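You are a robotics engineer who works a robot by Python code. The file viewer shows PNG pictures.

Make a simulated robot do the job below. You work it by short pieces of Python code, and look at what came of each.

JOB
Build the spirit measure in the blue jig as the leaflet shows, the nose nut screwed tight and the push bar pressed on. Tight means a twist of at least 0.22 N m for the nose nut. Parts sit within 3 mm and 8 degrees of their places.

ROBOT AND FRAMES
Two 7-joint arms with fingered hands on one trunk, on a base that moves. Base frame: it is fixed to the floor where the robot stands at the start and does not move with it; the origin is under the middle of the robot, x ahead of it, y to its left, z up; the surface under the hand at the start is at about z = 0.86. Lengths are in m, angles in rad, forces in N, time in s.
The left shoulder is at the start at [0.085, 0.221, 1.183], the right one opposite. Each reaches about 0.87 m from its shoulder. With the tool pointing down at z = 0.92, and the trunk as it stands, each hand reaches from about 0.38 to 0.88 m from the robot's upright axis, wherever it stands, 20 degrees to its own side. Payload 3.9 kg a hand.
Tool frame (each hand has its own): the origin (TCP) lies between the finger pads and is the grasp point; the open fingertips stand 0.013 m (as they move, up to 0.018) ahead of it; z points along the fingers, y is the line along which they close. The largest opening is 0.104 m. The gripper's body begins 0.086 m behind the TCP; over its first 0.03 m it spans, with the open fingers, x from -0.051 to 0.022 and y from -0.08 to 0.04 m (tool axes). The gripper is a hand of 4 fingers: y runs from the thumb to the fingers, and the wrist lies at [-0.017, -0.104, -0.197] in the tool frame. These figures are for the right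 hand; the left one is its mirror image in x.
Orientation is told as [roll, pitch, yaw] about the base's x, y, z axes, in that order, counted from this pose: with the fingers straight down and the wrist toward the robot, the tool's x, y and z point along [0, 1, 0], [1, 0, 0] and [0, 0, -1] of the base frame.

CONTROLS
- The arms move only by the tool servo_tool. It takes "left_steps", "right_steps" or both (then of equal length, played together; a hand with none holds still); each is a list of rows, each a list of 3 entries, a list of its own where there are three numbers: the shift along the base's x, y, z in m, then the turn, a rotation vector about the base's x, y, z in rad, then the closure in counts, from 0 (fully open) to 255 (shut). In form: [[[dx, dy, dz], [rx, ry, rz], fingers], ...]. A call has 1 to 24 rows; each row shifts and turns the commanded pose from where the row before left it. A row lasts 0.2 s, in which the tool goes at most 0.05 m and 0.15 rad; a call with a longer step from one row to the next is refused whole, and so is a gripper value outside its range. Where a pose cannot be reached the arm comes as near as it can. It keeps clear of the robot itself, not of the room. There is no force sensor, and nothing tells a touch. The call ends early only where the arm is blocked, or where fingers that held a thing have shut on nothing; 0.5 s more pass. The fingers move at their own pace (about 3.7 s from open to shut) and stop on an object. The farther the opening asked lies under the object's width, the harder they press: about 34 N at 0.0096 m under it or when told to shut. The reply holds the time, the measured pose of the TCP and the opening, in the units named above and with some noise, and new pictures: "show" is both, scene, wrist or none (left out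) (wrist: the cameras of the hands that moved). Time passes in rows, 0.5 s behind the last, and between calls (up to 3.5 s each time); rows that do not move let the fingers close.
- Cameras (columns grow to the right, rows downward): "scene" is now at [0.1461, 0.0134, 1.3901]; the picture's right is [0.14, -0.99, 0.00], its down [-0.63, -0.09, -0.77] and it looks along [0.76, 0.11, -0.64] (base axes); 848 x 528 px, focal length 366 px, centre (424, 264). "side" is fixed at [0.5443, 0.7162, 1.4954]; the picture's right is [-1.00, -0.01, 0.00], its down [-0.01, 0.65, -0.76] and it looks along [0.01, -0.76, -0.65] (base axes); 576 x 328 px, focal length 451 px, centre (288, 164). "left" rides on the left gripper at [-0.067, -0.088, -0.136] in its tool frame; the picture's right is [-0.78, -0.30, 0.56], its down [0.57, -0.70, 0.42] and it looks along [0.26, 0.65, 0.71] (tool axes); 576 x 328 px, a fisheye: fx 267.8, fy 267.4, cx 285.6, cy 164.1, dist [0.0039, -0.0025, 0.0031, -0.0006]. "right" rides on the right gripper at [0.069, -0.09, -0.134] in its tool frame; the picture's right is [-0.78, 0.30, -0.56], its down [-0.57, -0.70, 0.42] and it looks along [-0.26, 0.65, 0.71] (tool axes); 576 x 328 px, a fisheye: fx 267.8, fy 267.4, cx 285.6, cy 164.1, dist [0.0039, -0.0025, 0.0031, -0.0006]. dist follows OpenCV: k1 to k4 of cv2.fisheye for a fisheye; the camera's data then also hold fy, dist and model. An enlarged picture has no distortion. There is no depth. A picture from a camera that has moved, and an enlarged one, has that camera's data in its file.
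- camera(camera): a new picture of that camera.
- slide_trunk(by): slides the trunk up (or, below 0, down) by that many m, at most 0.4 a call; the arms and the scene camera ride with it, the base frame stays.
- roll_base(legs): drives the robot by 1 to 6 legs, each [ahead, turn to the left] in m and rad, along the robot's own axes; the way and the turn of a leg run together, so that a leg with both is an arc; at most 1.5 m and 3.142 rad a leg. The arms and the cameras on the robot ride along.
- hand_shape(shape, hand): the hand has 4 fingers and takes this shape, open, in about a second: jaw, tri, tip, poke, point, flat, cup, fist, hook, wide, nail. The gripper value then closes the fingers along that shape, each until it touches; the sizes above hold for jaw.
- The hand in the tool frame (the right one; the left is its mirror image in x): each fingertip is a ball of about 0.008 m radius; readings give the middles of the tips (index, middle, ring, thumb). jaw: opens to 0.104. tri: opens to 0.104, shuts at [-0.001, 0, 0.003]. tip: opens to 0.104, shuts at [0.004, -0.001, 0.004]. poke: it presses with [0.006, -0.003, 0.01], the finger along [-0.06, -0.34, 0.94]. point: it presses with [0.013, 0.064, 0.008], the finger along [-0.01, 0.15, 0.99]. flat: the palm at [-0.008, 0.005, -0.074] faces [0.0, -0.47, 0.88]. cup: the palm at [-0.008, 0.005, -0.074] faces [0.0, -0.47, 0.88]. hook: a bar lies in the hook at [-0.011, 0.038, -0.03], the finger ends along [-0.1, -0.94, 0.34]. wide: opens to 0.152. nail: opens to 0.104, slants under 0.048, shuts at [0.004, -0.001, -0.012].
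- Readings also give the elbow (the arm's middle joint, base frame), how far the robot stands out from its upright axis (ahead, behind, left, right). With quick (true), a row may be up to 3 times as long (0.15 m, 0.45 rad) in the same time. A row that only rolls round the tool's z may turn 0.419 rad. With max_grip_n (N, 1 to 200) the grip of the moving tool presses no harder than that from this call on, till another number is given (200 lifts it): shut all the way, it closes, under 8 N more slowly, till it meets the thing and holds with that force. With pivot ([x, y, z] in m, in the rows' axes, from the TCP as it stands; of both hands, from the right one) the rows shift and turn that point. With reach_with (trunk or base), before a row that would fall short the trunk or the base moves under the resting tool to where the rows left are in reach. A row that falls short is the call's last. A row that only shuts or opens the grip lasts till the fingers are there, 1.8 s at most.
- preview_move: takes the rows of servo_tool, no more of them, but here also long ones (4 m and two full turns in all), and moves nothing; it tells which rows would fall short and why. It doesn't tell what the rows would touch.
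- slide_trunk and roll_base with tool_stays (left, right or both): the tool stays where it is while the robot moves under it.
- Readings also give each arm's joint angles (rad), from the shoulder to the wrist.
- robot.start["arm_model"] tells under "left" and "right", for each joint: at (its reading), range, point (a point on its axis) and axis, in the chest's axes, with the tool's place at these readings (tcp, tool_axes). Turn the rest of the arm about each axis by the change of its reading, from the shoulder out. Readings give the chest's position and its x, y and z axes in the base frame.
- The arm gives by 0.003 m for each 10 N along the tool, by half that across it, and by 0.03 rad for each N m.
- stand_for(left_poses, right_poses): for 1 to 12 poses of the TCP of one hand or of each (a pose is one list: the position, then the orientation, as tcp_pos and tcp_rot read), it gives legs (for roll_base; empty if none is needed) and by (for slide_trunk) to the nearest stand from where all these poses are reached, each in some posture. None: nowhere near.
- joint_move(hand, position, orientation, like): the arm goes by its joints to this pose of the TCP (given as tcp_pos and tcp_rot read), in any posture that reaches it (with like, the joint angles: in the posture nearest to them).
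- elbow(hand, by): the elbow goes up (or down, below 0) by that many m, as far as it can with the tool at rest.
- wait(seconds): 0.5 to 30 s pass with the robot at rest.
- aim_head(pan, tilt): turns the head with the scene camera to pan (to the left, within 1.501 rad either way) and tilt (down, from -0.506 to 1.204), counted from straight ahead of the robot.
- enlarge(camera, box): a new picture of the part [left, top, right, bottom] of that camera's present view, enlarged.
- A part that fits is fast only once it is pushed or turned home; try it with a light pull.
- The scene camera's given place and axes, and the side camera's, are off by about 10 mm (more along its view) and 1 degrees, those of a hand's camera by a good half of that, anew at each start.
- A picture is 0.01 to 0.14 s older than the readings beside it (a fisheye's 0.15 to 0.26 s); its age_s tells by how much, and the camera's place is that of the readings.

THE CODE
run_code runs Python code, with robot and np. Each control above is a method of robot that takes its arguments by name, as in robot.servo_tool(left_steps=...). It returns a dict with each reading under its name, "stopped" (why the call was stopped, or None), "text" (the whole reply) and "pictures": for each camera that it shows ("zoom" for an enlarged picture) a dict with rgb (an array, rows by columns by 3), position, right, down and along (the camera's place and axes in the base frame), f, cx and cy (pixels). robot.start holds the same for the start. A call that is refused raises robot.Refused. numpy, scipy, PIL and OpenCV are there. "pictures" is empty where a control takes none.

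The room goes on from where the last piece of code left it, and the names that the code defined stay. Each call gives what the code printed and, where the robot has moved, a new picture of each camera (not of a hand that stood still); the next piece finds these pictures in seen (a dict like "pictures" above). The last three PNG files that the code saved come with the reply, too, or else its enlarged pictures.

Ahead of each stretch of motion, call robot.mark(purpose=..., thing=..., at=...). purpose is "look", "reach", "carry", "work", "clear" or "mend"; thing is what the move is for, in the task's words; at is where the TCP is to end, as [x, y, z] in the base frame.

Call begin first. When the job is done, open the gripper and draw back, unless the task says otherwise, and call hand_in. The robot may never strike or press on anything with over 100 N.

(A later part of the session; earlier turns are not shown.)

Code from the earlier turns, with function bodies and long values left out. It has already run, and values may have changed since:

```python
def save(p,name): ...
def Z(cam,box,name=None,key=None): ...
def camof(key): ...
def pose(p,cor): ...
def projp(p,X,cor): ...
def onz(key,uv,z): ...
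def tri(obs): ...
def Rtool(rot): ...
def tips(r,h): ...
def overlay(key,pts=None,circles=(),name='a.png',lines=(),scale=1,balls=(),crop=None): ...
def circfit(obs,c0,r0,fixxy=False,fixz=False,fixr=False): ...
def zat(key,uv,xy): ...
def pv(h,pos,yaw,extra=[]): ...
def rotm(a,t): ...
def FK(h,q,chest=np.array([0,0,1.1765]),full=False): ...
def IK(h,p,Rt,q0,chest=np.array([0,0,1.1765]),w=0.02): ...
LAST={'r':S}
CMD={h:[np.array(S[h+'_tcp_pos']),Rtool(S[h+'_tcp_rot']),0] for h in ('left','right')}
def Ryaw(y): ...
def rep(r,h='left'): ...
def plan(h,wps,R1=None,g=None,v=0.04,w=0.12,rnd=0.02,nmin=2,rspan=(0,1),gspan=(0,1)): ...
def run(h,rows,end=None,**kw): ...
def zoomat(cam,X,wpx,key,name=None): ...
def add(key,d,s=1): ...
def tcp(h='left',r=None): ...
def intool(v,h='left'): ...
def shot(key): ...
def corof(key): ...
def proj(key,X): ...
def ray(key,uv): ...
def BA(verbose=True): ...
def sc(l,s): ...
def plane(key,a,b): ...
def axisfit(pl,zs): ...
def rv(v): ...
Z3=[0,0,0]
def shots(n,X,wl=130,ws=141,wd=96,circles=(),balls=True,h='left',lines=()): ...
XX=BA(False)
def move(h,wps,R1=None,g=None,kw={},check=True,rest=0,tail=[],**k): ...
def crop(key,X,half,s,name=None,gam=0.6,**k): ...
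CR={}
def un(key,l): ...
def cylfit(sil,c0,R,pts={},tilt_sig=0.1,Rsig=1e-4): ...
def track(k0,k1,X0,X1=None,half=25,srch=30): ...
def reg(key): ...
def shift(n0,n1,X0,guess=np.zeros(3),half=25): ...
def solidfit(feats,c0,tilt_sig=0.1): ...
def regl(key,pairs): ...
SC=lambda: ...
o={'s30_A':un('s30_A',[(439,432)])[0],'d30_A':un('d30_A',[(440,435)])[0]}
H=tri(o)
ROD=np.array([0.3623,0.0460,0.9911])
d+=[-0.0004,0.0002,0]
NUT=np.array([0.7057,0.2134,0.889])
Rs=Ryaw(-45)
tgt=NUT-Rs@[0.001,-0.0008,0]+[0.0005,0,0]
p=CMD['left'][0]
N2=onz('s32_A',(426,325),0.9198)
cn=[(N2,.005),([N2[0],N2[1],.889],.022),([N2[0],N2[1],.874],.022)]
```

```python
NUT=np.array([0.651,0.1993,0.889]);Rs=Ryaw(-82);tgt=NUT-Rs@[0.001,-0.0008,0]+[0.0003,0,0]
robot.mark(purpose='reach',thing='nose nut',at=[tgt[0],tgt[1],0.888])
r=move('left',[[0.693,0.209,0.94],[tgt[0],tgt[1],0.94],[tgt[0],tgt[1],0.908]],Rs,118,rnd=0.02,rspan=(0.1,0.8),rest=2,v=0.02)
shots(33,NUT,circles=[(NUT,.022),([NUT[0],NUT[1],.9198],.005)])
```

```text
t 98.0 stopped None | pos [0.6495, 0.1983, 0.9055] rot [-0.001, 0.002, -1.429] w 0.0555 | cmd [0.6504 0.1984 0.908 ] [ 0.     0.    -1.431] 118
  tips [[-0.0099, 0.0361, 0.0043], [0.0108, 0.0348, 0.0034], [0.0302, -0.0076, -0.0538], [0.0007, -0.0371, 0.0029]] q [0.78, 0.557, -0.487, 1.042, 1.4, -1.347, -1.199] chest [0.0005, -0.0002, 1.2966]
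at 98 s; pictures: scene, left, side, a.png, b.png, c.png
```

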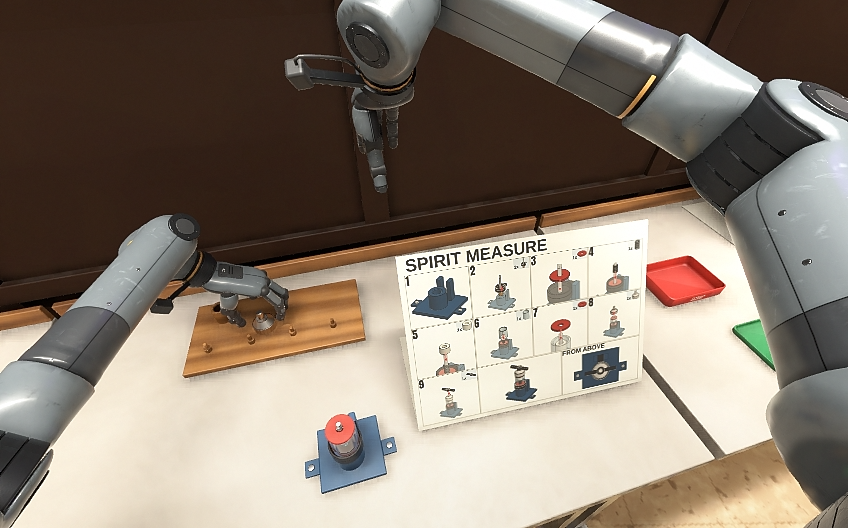

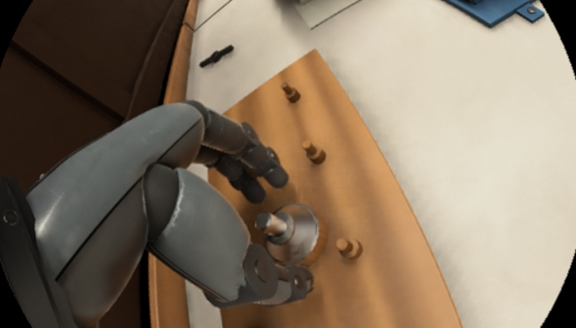

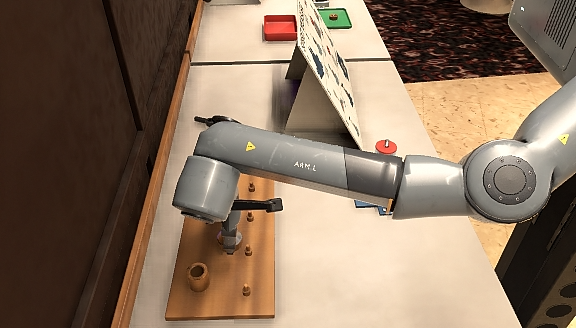

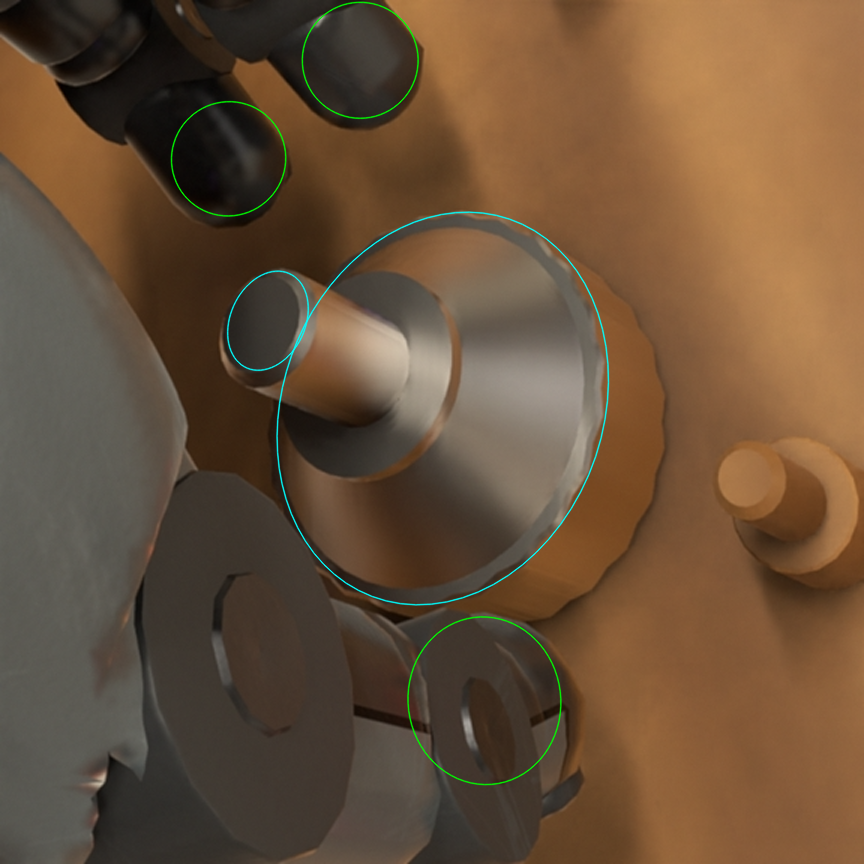

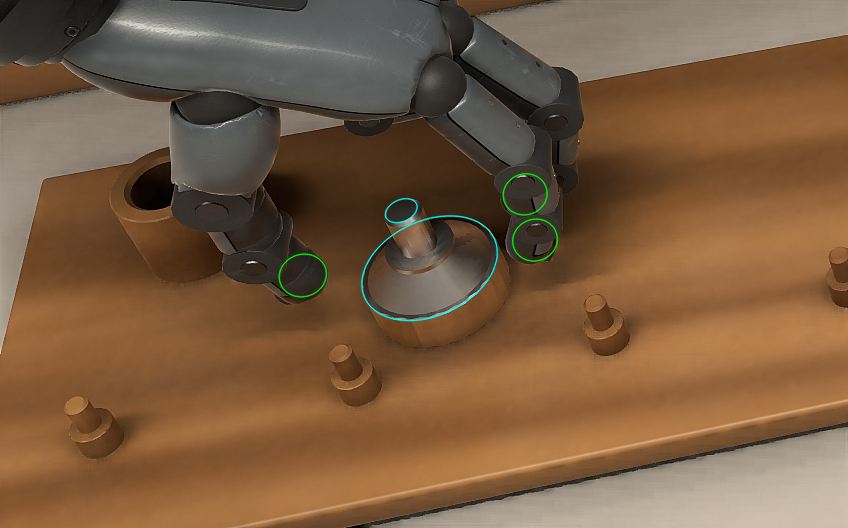

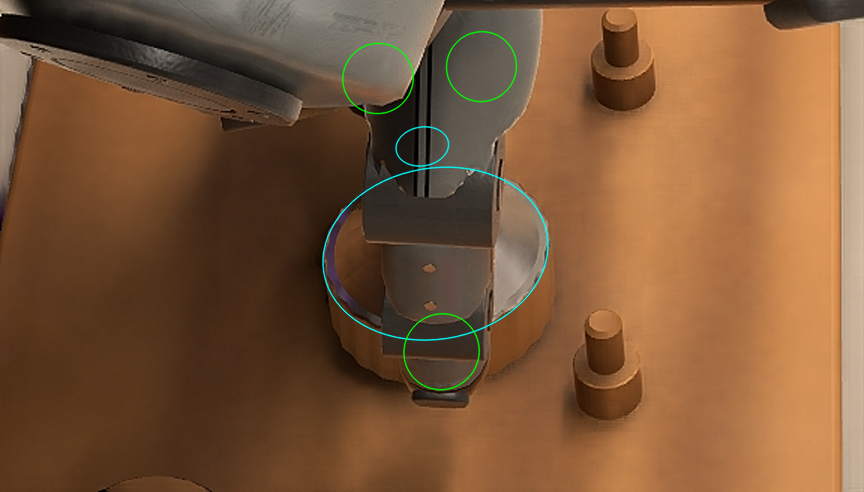

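```python
p=CMD['left'][0]
r=move('left',[[p[0]+0.0002,p[1],0.8895]],v=0.008,rest=1,tail=[255],kw=dict(max_grip_n=12))
shots(34,NUT,circles=[(NUT,.022),([NUT[0],NUT[1],.9198],.005)],balls=False)
ch=np.array([0,0,1.2966]);q=np.array([0.206,0.78,-0.621,2.471,1.005,-1.349,-0.279])
for yaw in range(-80,-361,-20):
    q,e=IK('left',np.array([.3623,.046,.995]),Ryaw(yaw),q,ch);f=FK('left',q,ch,True)[2];print(yaw,q.round(2),round(e,3),'elbow',f[3].round(2),'wrist',f[5].round(2))
```

```text
t 100.8 stopped None | pos [0.65, 0.1989, 0.8883] rot [-0.001, 0.002, -1.429] w 0.0373 | cmd [0.6506 0.1984 0.8895] [ 0.     0.    -1.431] 255
  tips [[-0.0091, 0.0245, 0.0038], [0.0113, 0.024, 0.0039], [0.0303, -0.0069, -0.0593], [-0.0003, -0.0285, 0.0025]] q [0.789, 0.529, -0.496, 0.972, 1.396, -1.323, -1.244] chest [0.0005, -0.0002, 1.2966]
-80 [ 0.11  0.62 -0.56  2.46  0.91 -1.48 -0.33] 0.0 elbow [0.13 0.38 1.06] wrist [0.36 0.15 1.19]
-100 [ 0.39  0.89 -0.68  2.38  1.33 -1.31 -0.55] 0.0 elbow [0.19 0.43 1.13] wrist [0.4  0.15 1.19]
-120 [ 0.78  1.04 -0.97  2.28  1.7  -1.19 -0.88] 0.0 elbow [0.26 0.44 1.21] wrist [0.43 0.13 1.19]
-140 [ 1.04  1.   -1.17  2.16  1.92 -1.26 -1.21] 0.0 elbow [0.3  0.41 1.25] wrist [0.45 0.1  1.19]
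-160 [ 1.22  0.92 -1.32  2.06  2.05 -1.37 -1.51] 0.0 elbow [0.33 0.38 1.28] wrist [0.47 0.07 1.19]
-180 [ 1.39  0.81 -1.47  1.99  2.12 -1.46 -1.79] 0.0 elbow [0.35 0.34 1.31] wrist [0.47 0.03 1.19]
-200 [ 1.54  0.71 -1.6   1.96  2.14 -1.52 -2.06] 0.0 elbow [0.37 0.3  1.33] wrist [ 0.45 -0.01  1.19]
-220 [ 1.66  0.62 -1.69  1.98  2.1  -1.56 -2.3 ] 0.0 elbow [0.37 0.27 1.36] wrist [ 0.43 -0.03  1.19]
-240 [ 1.75  0.56 -1.77  2.04  2.01 -1.58 -2.52] 0.0 elbow [0.37 0.25 1.38] wrist [ 0.4  -0.05  1.19]
-260 [ 1.83  0.52 -1.83  2.13  1.88 -1.57 -2.72] 0.0 elbow [0.37 0.23 1.39] wrist [ 0.36 -0.06  1.19]
-280 [ 1.91  0.5  -1.9   2.24  1.72 -1.51 -2.91] 0.0 elbow [0.36 0.22 1.42] wrist [ 0.33 -0.05  1.19]
-300 [ 2.18  0.39 -2.09  2.38  1.57 -1.25 -3.  ] 0.092 elbow [0.33 0.17 1.47] wrist [ 0.29 -0.03  1.19]
-320 [ 2.93 -0.16 -2.29  2.47  1.55 -0.34 -3.  ] 0.041 elbow [ 0.14 -0.    1.52] wrist [ 0.27 -0.    1.19]
-340 [ 2.85 -0.08 -2.48  2.51  0.74 -0.41 -2.7 ] 0.001 elbow [0.17 0.02 1.53] wrist [0.26 0.03 1.19]
-360 [ 2.97 -0.23 -2.57  2.45 -0.06 -0.42 -2.15] 0.072 elbow [ 0.14 -0.01  1.51] wrist [0.25 0.06 1.19]
at 101 s; pictures: scene, left, side, a.png, b.png, c.png
```

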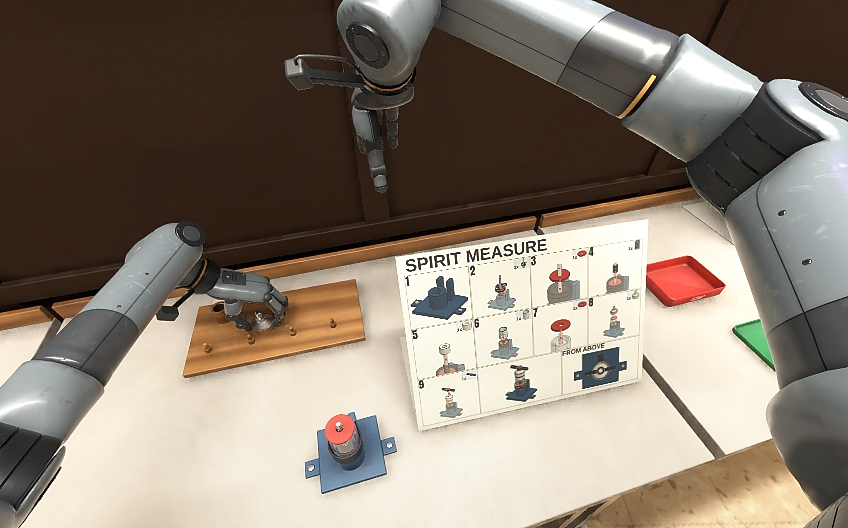

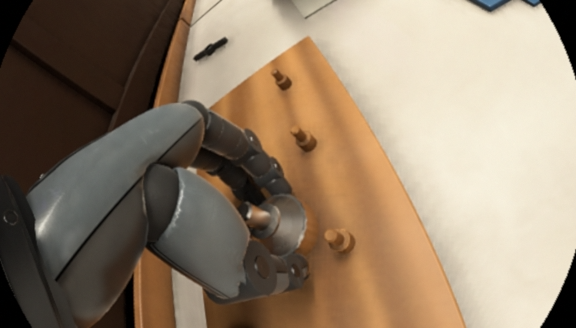

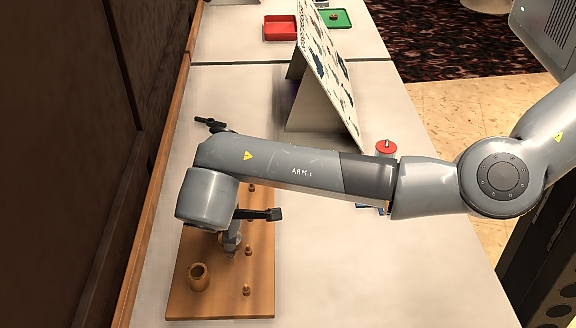

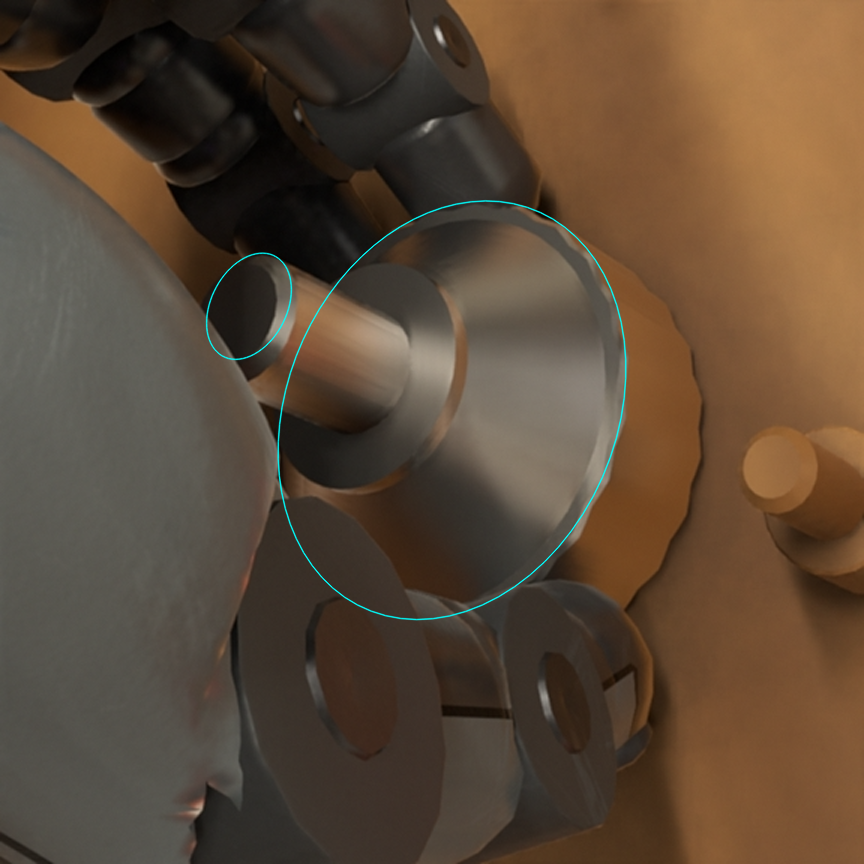

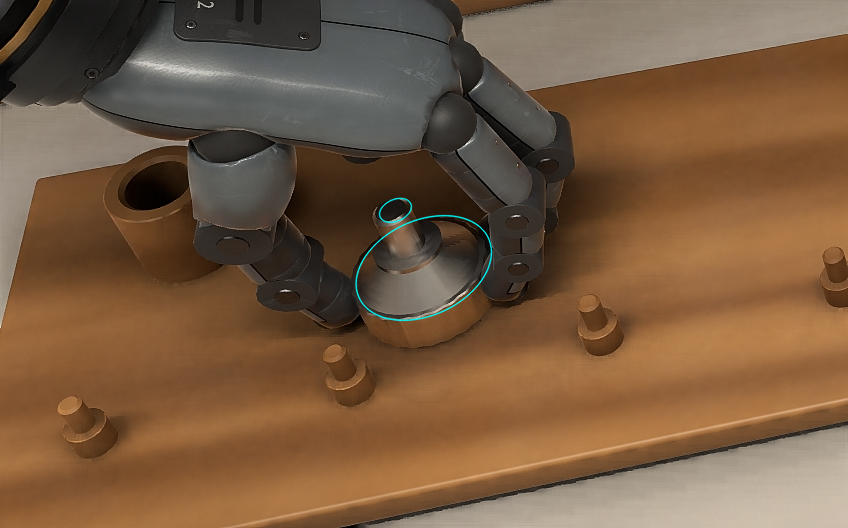

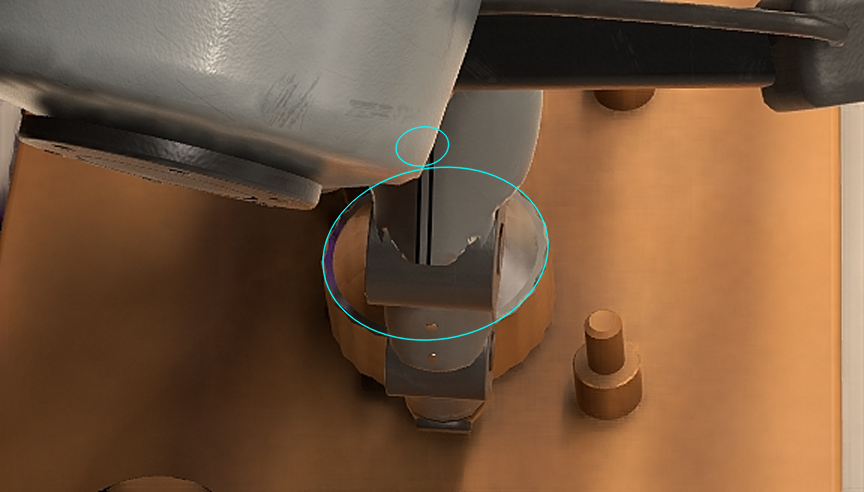

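```python
robot.mark(purpose='carry',thing='nose nut',at=[0.362,0.044,1.0])
p=CMD['left'][0]
r=move('left',[[p[0],p[1],0.97],[0.45,0.092,1.034],[0.3622,0.0440,1.034],[0.3622,0.0440,1.011]],rnd=0.04,rest=2,v=0.035)
shots(35,ROD+[0,0,0.015],wl=150,balls=False);print(reg('s35_A'))
X=ROD+[0,0,0.018]
crop('s35_A',X,140,3,'b.png');crop('d35_A',X,120,4,'c.png');
```

```text
t 104.7 stopped None | pos [0.3625, 0.0439, 1.0104] rot [-0.001, 0.002, -1.429] w 0.0344 | cmd [0.3622 0.044  1.011 ] [ 0.     0.    -1.431] 255
  tips [[-0.0091, 0.024, 0.0038], [0.0113, 0.024, 0.0039], [0.0293, -0.0049, -0.0656], [-0.0003, -0.0285, 0.0025]] q [0.225, 0.777, -0.602, 2.485, 1.03, -1.377, -0.255] chest [0.0005, -0.0002, 1.2965]
(array([-0. ,  1.3]), 0.94)
at 105 s; pictures: scene, left, side, a.png, b.png, c.png
```

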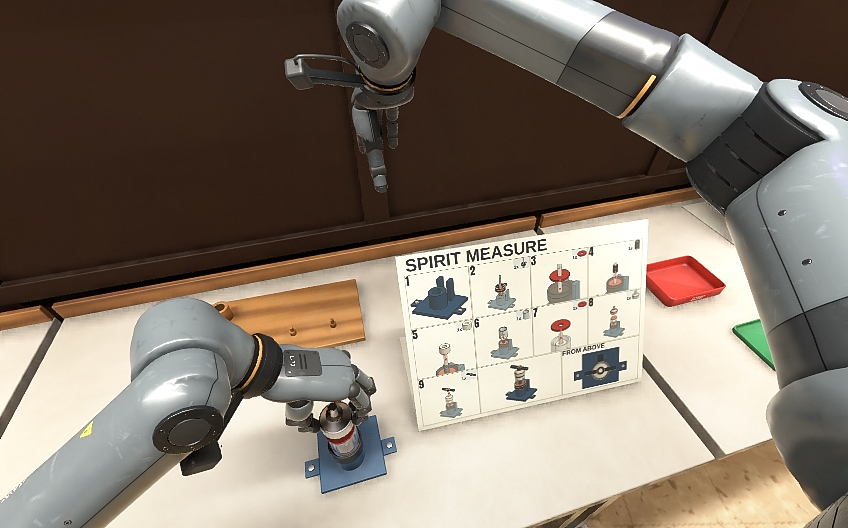

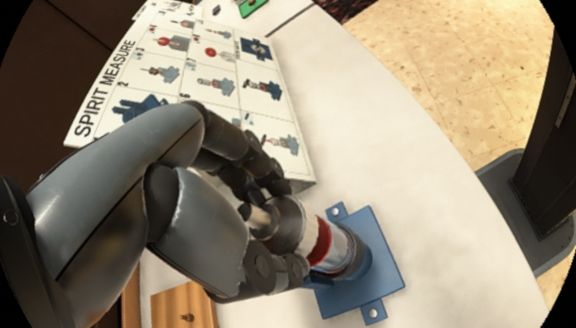

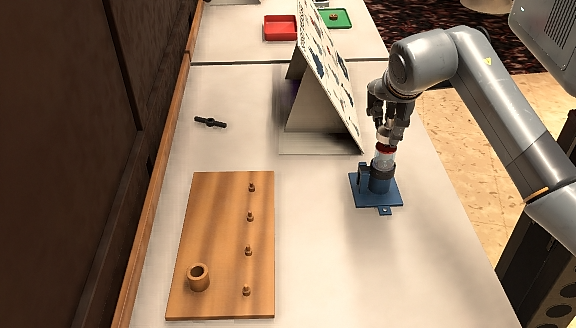

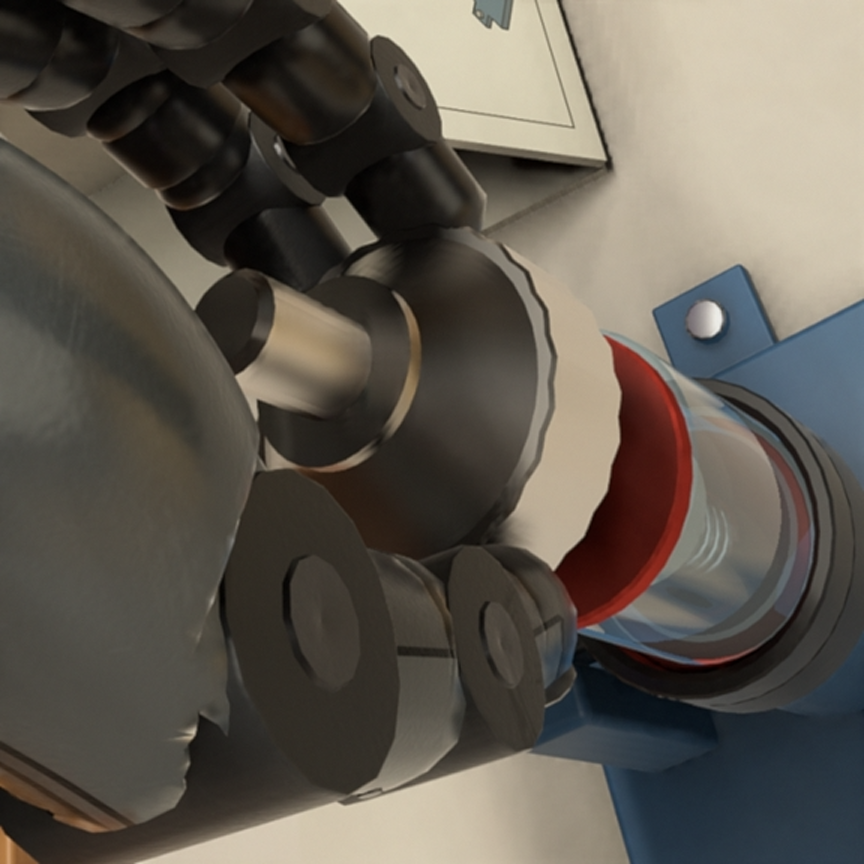

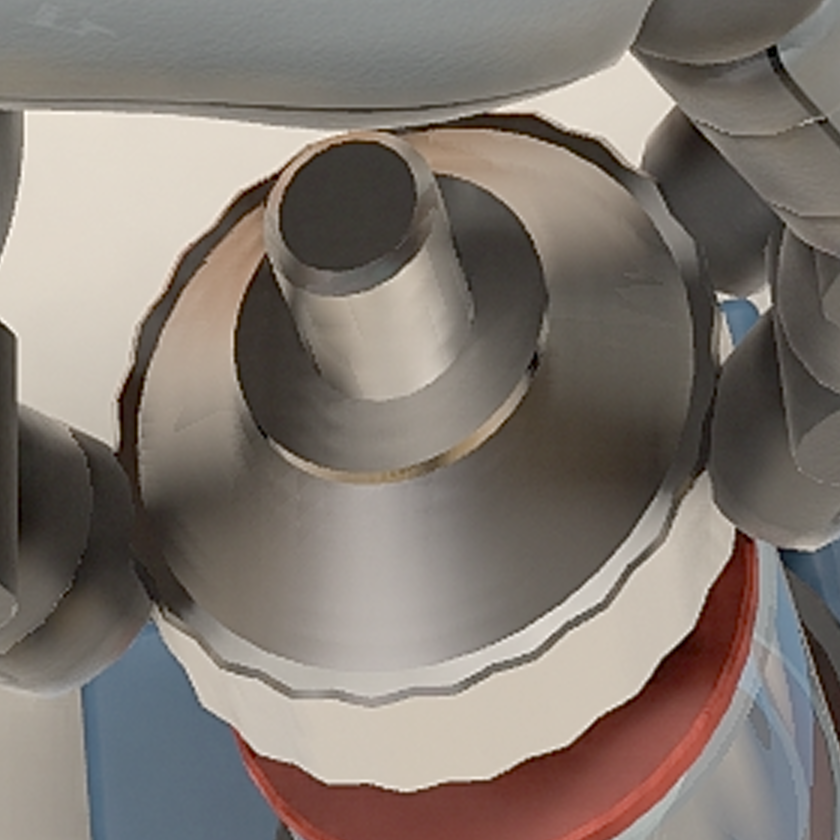

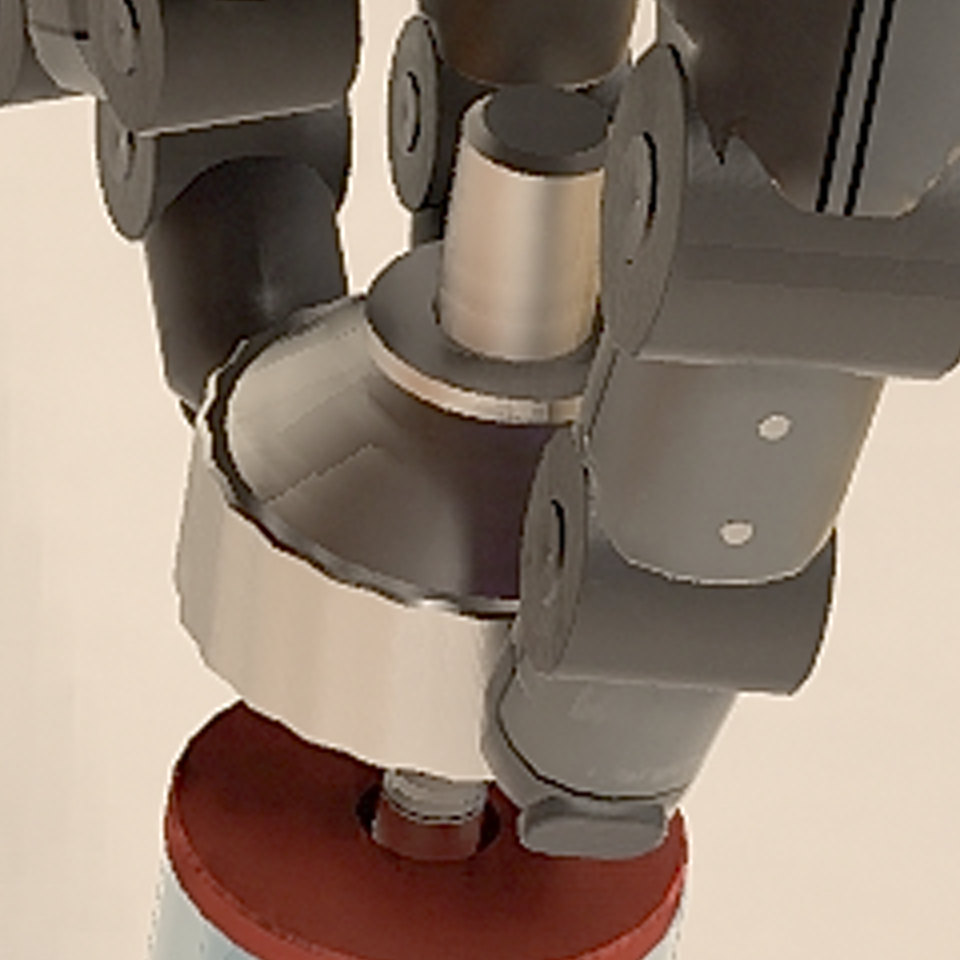

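```python
s,d='s35_A','d35_A'
top=tri({s:un(s,[(348,205)])[0],d:un(d,[(548,119)])[0]});print(top)
sh=circfit({s:un(s,[(235,350),(547,295),(370,470),(440,173)]),d:un(d,[(365,310),(520,399),(420,248)])},[.362,.046,1.025],.011);print(sh)
cb=circfit({s:un(s,[(138,450),(694,340),(370,671),(480,127)]),d:un(d,[(226,420),(490,598),(300,330)])},[.362,.046,1.01],.0205);print(cb)
bt=circfit({s:un(s,[(405,792),(250,745),(570,745),(697,625)]),d:un(d,[(178,600),(300,735),(480,778)])},[.362,.046,.996],.022,fixr=True);print(bt)
print(cylfit({d:un(d,[(385,795),(487,795),(376,835),(481,838)])},ROD,0.004,tilt_sig=0.003), (proj(d,ROD-[0,0,.012])-CR[d][:2])*4)
```

```text
[0.3626 0.0455 1.043 ]
[0.3629 0.0456 1.0245 0.0108]
[0.3627 0.0458 1.0125 0.0198]
[0.3624 0.0456 0.9971 0.022 ]
(array([ 0.3595,  0.0388,  0.    , -0.    ,  0.004 ]), array([-0.08, -0.08,  0.07,  0.07,  0.  , -0.  , -0.  ])) [426.3412 790.7377]
at 105 s; pictures: none, as the robot has not moved
```

```python
crop('d32_J',ROD-[0,0,.012],90,5,'a.png',circles=[([.3623,.046,.976],.0205),(ROD,.003)]);
```

```text
at 105 s; pictures: a.png
```

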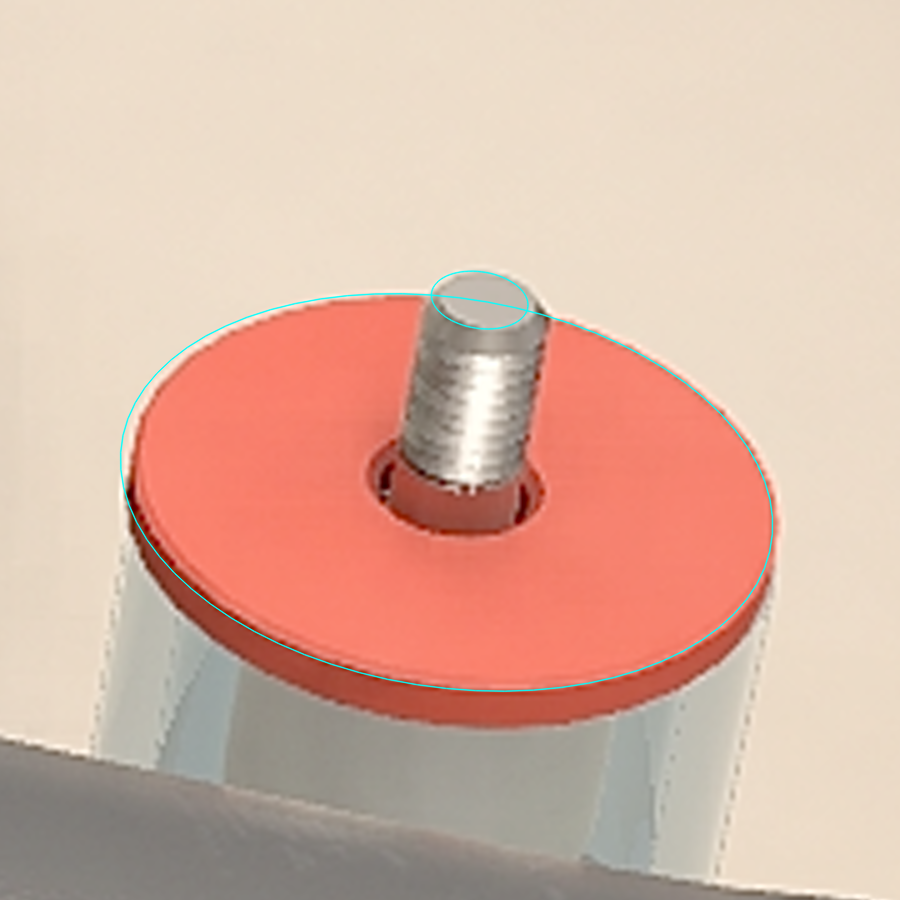

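```python
ROD=np.array([0.3620,0.0460,0.9911])
TOP0=top.copy();CZ0=CMD['left'][0].copy()
def nuttop(n,guess):
    zoomat('scene',guess-[0,0,.03],141,f's{n}_A');zoomat('side',guess-[0,0,.03],96,f'd{n}_A');reg(f's{n}_A')
    return TOP0+shift(35,n,TOP0,guess-TOP0,half=24)
p=CMD['left'][0];e=[-0.0009,0.0006]
r=move('left',[p+[*e,-0.003],p+[*e,-0.0100]],v=0.003,rnd=0.001)
n=36
while True:
    g=TOP0+CMD['left'][0]-CZ0;t=nuttop(n,g);print('top',t,'lag',t-g,'bottom',t[2]-0.0458)
    if t[2]-g[2]>0.0008 or g[2]-0.0458<0.9795: break
    n+=1;r=run('left',[[[0,0,-0.0015],Z3,255]]*2)
X=ROD+[0,0,0.008]
crop(f's{n}_A',X,140,3,'b.png');crop(f'd{n}_A',X,120,4,'c.png');
```

```text
t 106.0 stopped None | pos [0.3602, 0.0448, 0.9985] rot [-0.001, 0.002, -1.429] w 0.0353 | cmd [0.3613 0.0446 1.001 ] [ 0.     0.    -1.431] 255
  tips [[-0.0091, 0.024, 0.0038], [0.0113, 0.024, 0.0039], [0.0293, -0.0049, -0.0656], [-0.0003, -0.0285, 0.0025]] q [0.204, 0.782, -0.618, 2.477, 1.011, -1.354, -0.272] chest [0.0005, -0.0002, 1.2965]
s 0.85 d 0.94 {'s36_A': array([-0.1,  0.2]), 'd36_A': array([-0.1, -0.1])}
top [0.3619 0.0475 1.0324] lag [ 0.0002  0.0014 -0.0006] bottom 0.9865828326495732
t 106.9 stopped None | pos [0.3611, 0.0454, 0.9967] rot [-0.001, 0.002, -1.429] w 0.0353 | cmd [0.3613 0.0446 0.998 ] [ 0.     0.    -1.431] 255
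  tips [[-0.0091, 0.024, 0.0038], [0.0113, 0.024, 0.0039], [0.0293, -0.0049, -0.0656], [-0.0003, -0.0285, 0.0025]] q [0.199, 0.784, -0.621, 2.475, 1.005, -1.349, -0.278] chest [0.0006, -0.0003, 1.2965]
s 0.81 d 0.93 {'s37_A': array([ 0.1, -0.1]), 'd37_A': array([0.1, 0.1])}
top [0.3615 0.0475 1.03  ] lag [-0.0002  0.0014 -0.0001] bottom 0.9841544884086936
t 107.8 stopped None | pos [0.3615, 0.0444, 0.9935] rot [0.0, 0.0, -1.429] w 0.0354 | cmd [0.3613 0.0446 0.995 ] [ 0.     0.    -1.431] 255
  tips [[-0.0091, 0.024, 0.0038], [0.0113, 0.024, 0.0039], [0.0293, -0.0049, -0.0656], [-0.0003, -0.0285, 0.0025]] q [0.195, 0.782, -0.625, 2.471, 1.0, -1.344, -0.281] chest [0.0004, -0.0003, 1.2965]
s 0.82 d 0.92 {'s38_A': array([ 0.1, -0.3]), 'd38_A': array([0.2, 0.1])}
top [0.3609 0.0471 1.0286] lag [-0.0008  0.001   0.0015] bottom 0.9827618107056467
at 108 s; pictures: scene, left, side, b.png, c.png
```

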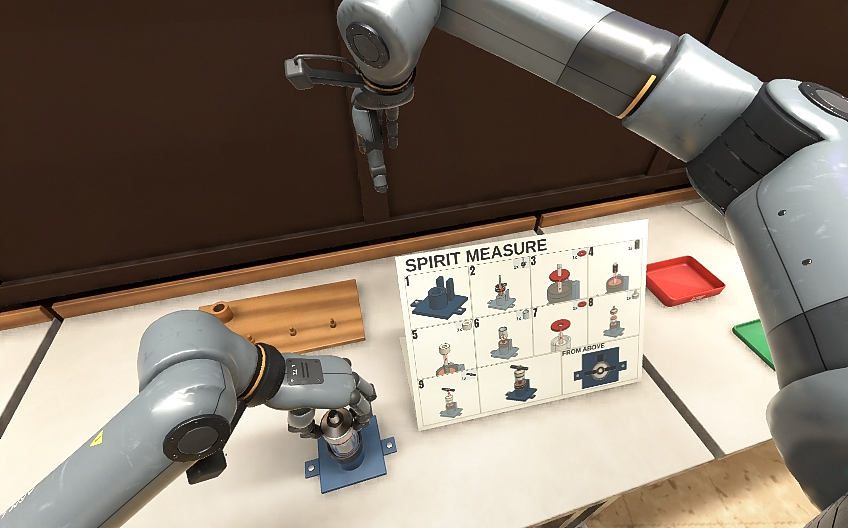

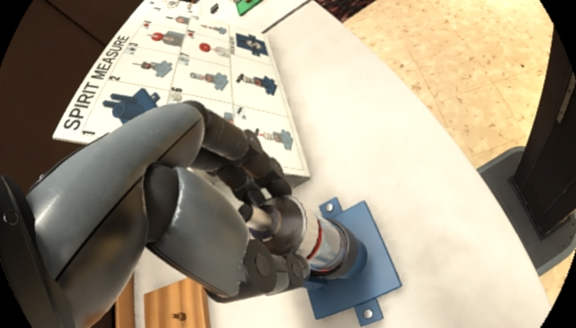

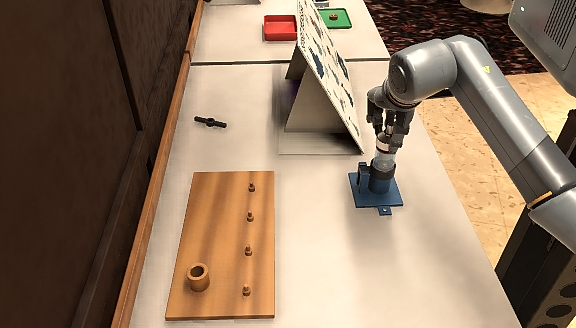

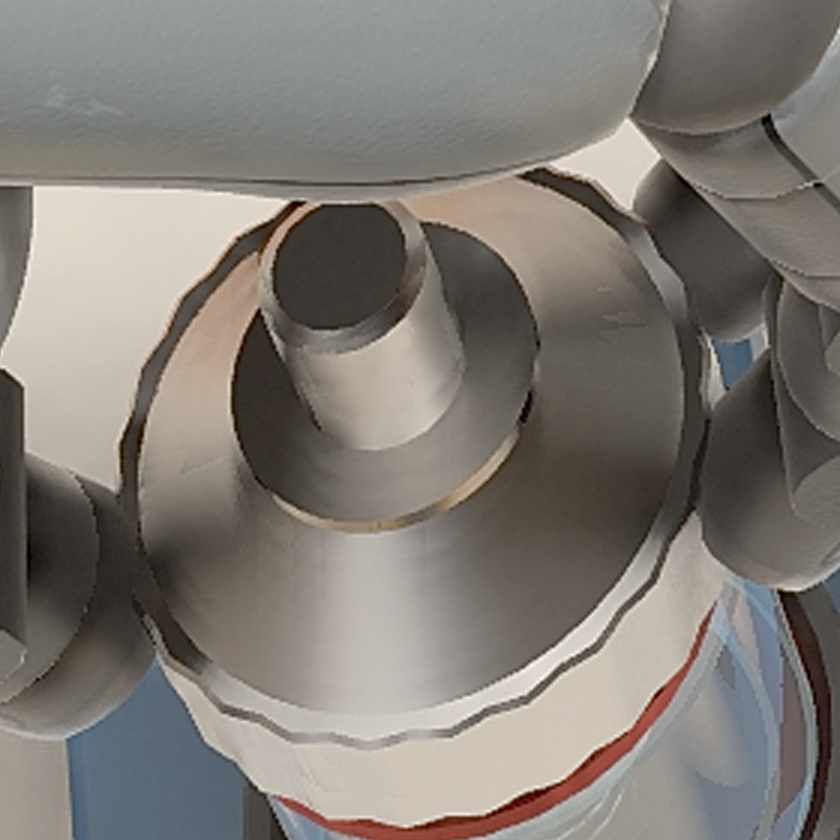

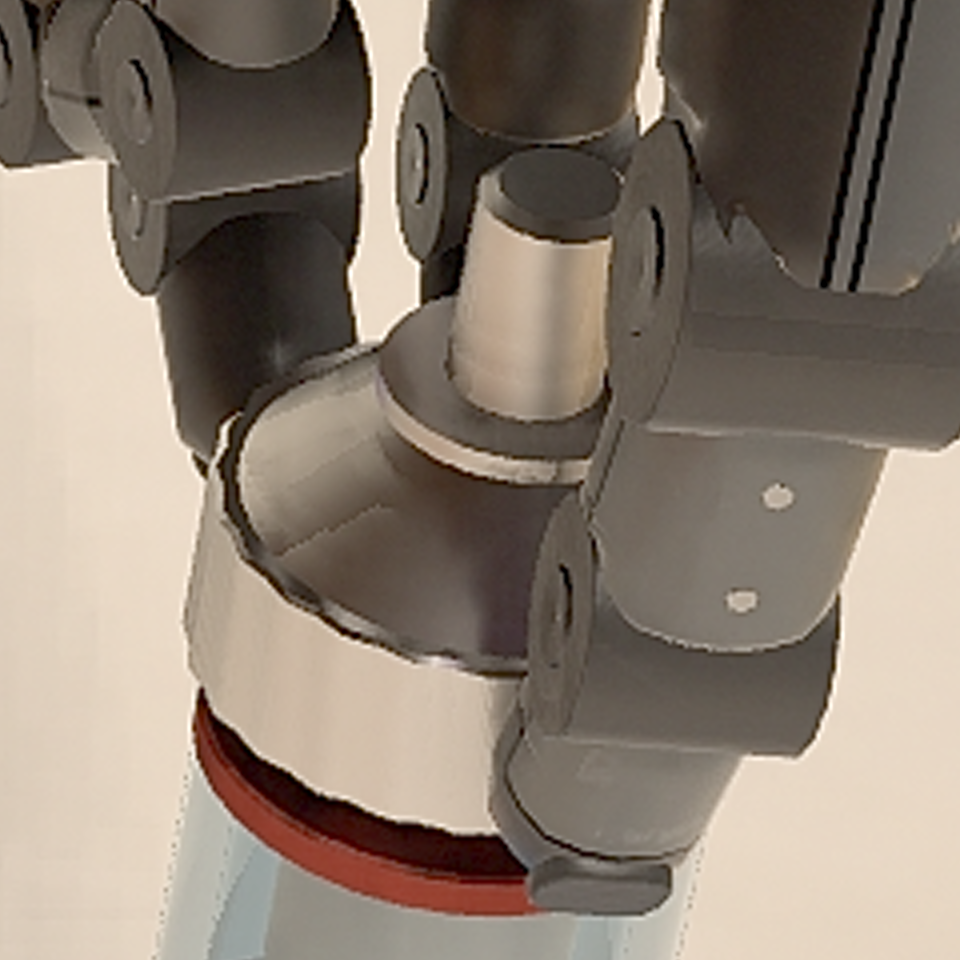

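```python
AX=np.array([0.3627,0.0451]);OFF=np.array([0.001,-0.0012,0])
def stroke(y0,y1,z1,g,step=0.148,ease=True):
    p=CMD['left'][0].copy();z0=p[2];tot=abs(np.radians(y1-y0))
    for n in range(2,60):
        t=(np.arange(n)+.5)/n;vel=np.minimum(1,np.minimum(t,1-t)*n/1.6+0.15) if ease else np.ones(n);u=np.r_[0,np.cumsum(vel)]/vel.sum()
        if np.diff(u).max()*tot<=step: break
    rows=[]
    for i in range(n):
        y=y0+(y1-y0)*u[i+1];q=np.r_[AX,z0+(z1-z0)*u[i+1]]-Ryaw(y)@OFF
        rows.append([(q-p).tolist(),[0,0,float(np.radians(y1-y0)*(u[i+1]-u[i]))],g]);p=q
    return rows
print(robot.preview_move(left_steps=stroke(-82,-262,0.994,255))['text'])
robot.mark(purpose='work',thing='nose nut',at=[0.362,0.045,0.99])
r=run('left',stroke(-82,-172,0.9945,255))
def look(n,zb):
    shots(n,[ROD[0],ROD[1],zb+0.015],wl=150,balls=False);print(reg(f's{n}_A'))
    X=[ROD[0],ROD[1],zb+0.015];cc=[([ROD[0],ROD[1],zb+.0458],.0048),([ROD[0],ROD[1],zb],.022)]
    crop(f's{n}_A',X,140,3,'b.png',circles=cc);crop(f'd{n}_A',X,120,4,'c.png',circles=cc);
look(39,0.982)
```

```text
every row is in reach
left fingertips at the last pose, as now bent (base frame): [[0.368, 0.071, 0.989], [0.348, 0.069, 0.989], [0.333, 0.038, 1.058], [0.366, 0.018, 0.99]]
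t 110.7 stopped None | pos [0.3609, 0.0457, 0.9936] rot [0.004, 0.002, -2.999] w 0.0354 | cmd [0.3614 0.0459 0.9945] [ 0.     0.    -3.002] 255
  tips [[-0.0091, 0.024, 0.0038], [0.0113, 0.024, 0.0039], [0.0293, -0.0049, -0.0656], [-0.0003, -0.0285, 0.0025]] q [0.908, 0.735, -0.998, 2.032, 1.831, -1.752, -1.55] chest [0.0004, -0.0002, 1.2964]
(array([0.2, 1.2]), 0.95)
at 111 s; pictures: scene, left, side, a.png, b.png, c.png
```

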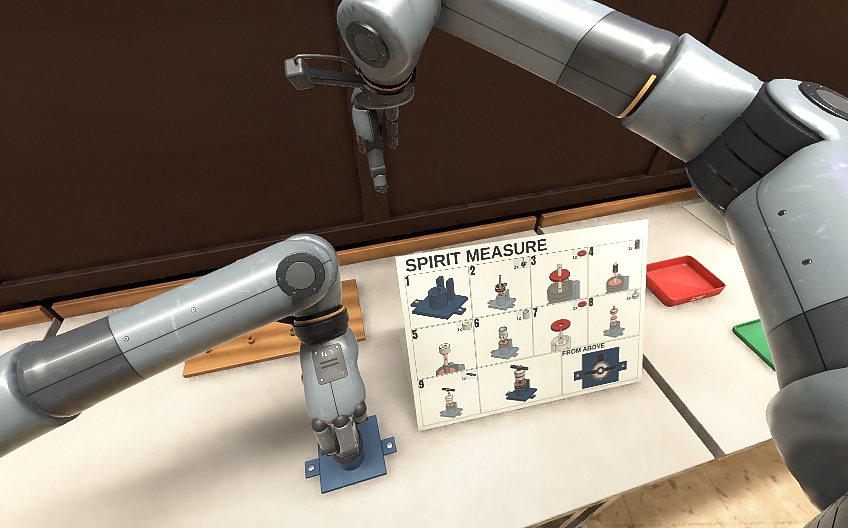

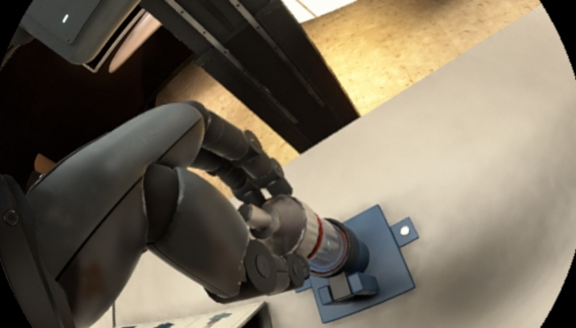

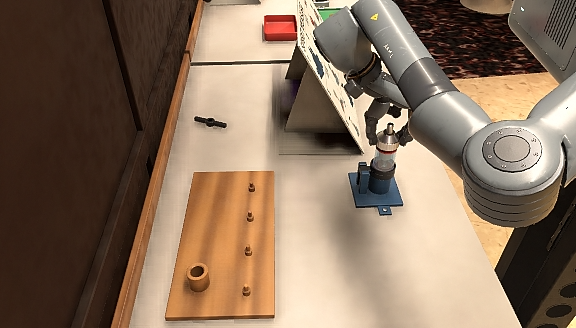

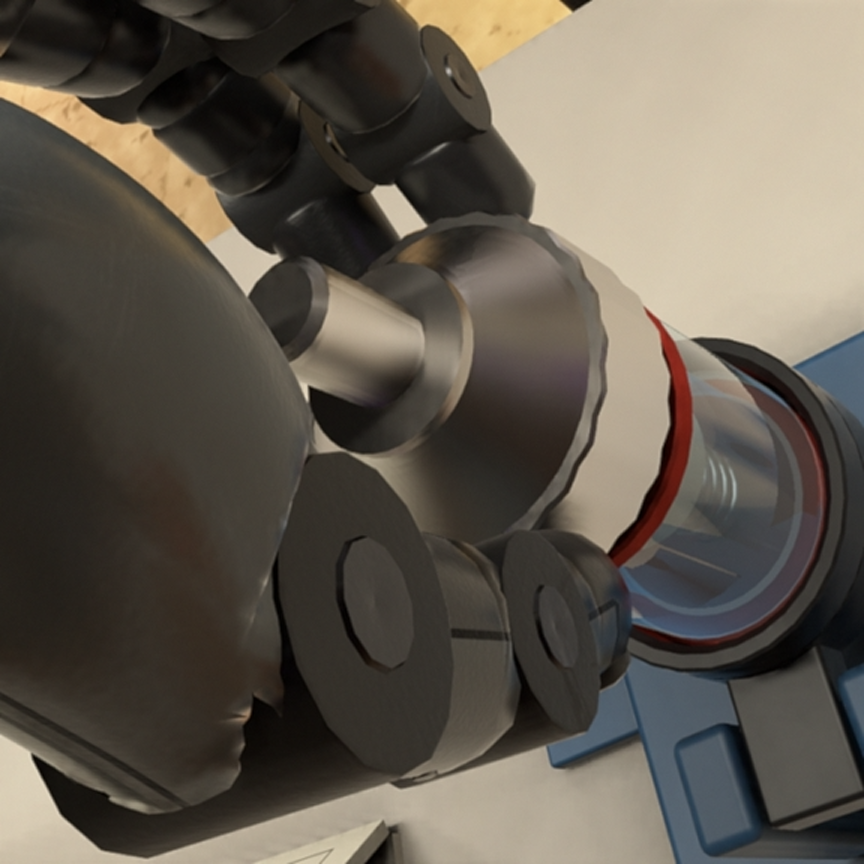

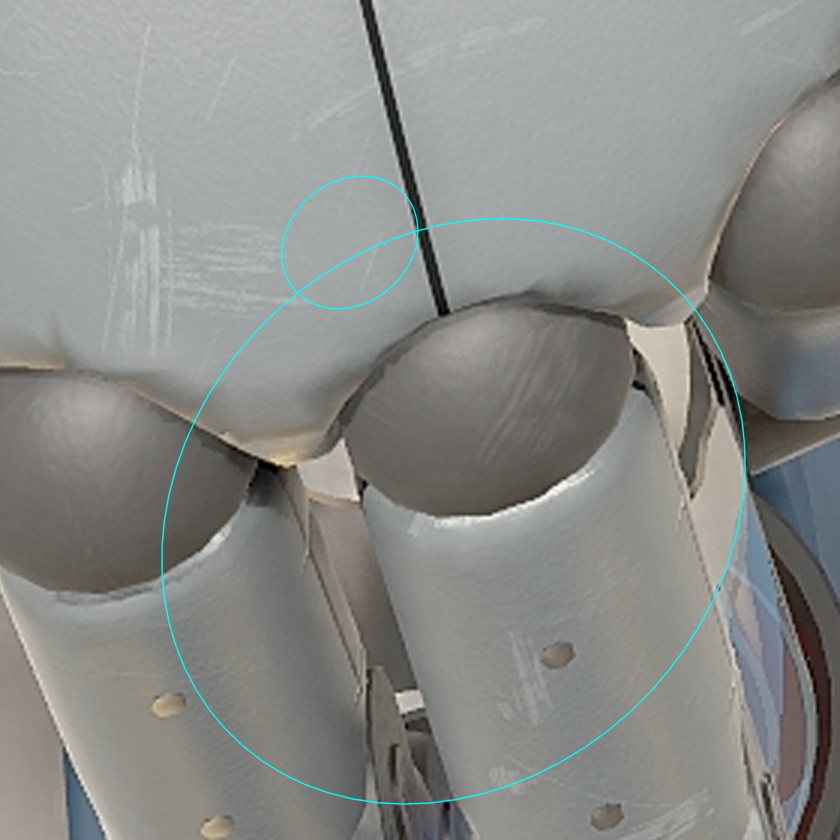

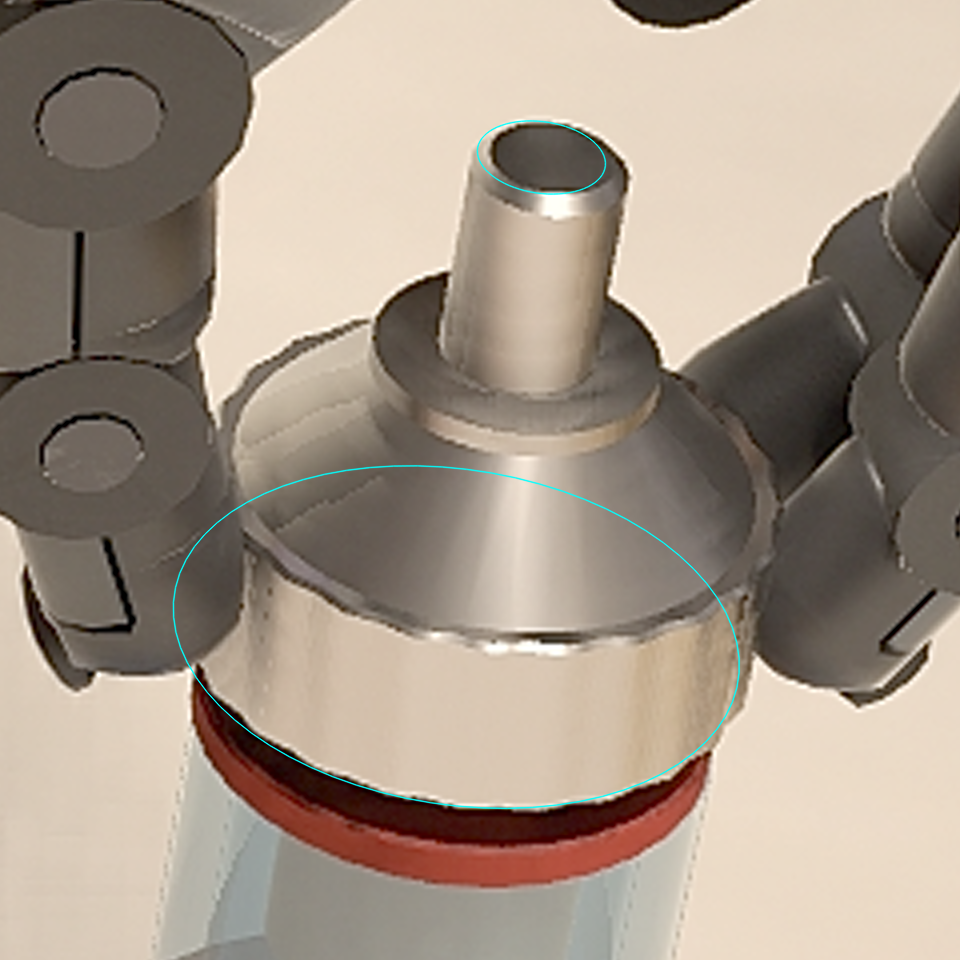

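```python
AX=np.array([0.3630,0.0451])
rows=stroke(-172,-262,0.9940,255);t=robot.preview_move(left_steps=rows)['text'];print(t)
if t.startswith('every'):
    r=run('left',rows)
    look(40,0.9815)
```

```text
every row is in reach
left fingertips at the last pose, as now bent (base frame): [[0.368, 0.072, 0.989], [0.348, 0.069, 0.989], [0.334, 0.038, 1.058], [0.367, 0.018, 0.99]]
t 113.6 stopped None | pos [0.3623, 0.046, 0.9933] rot [0.002, 0.0, 1.712] w 0.0365 | cmd [0.3638 0.0464 0.994 ] [0.   0.   1.71] 255
  tips [[-0.0091, 0.024, 0.0038], [0.0114, 0.0232, 0.0026], [0.0293, -0.0049, -0.0656], [0.001, -0.0287, 0.0016]] q [1.607, 0.569, -1.677, 2.149, 1.737, -1.768, -2.7] chest [-0.0016, 0.0, 1.2955]
(array([0.1, 1.1]), 0.87)
at 114 s; pictures: scene, left, side, a.png, b.png, c.png
```

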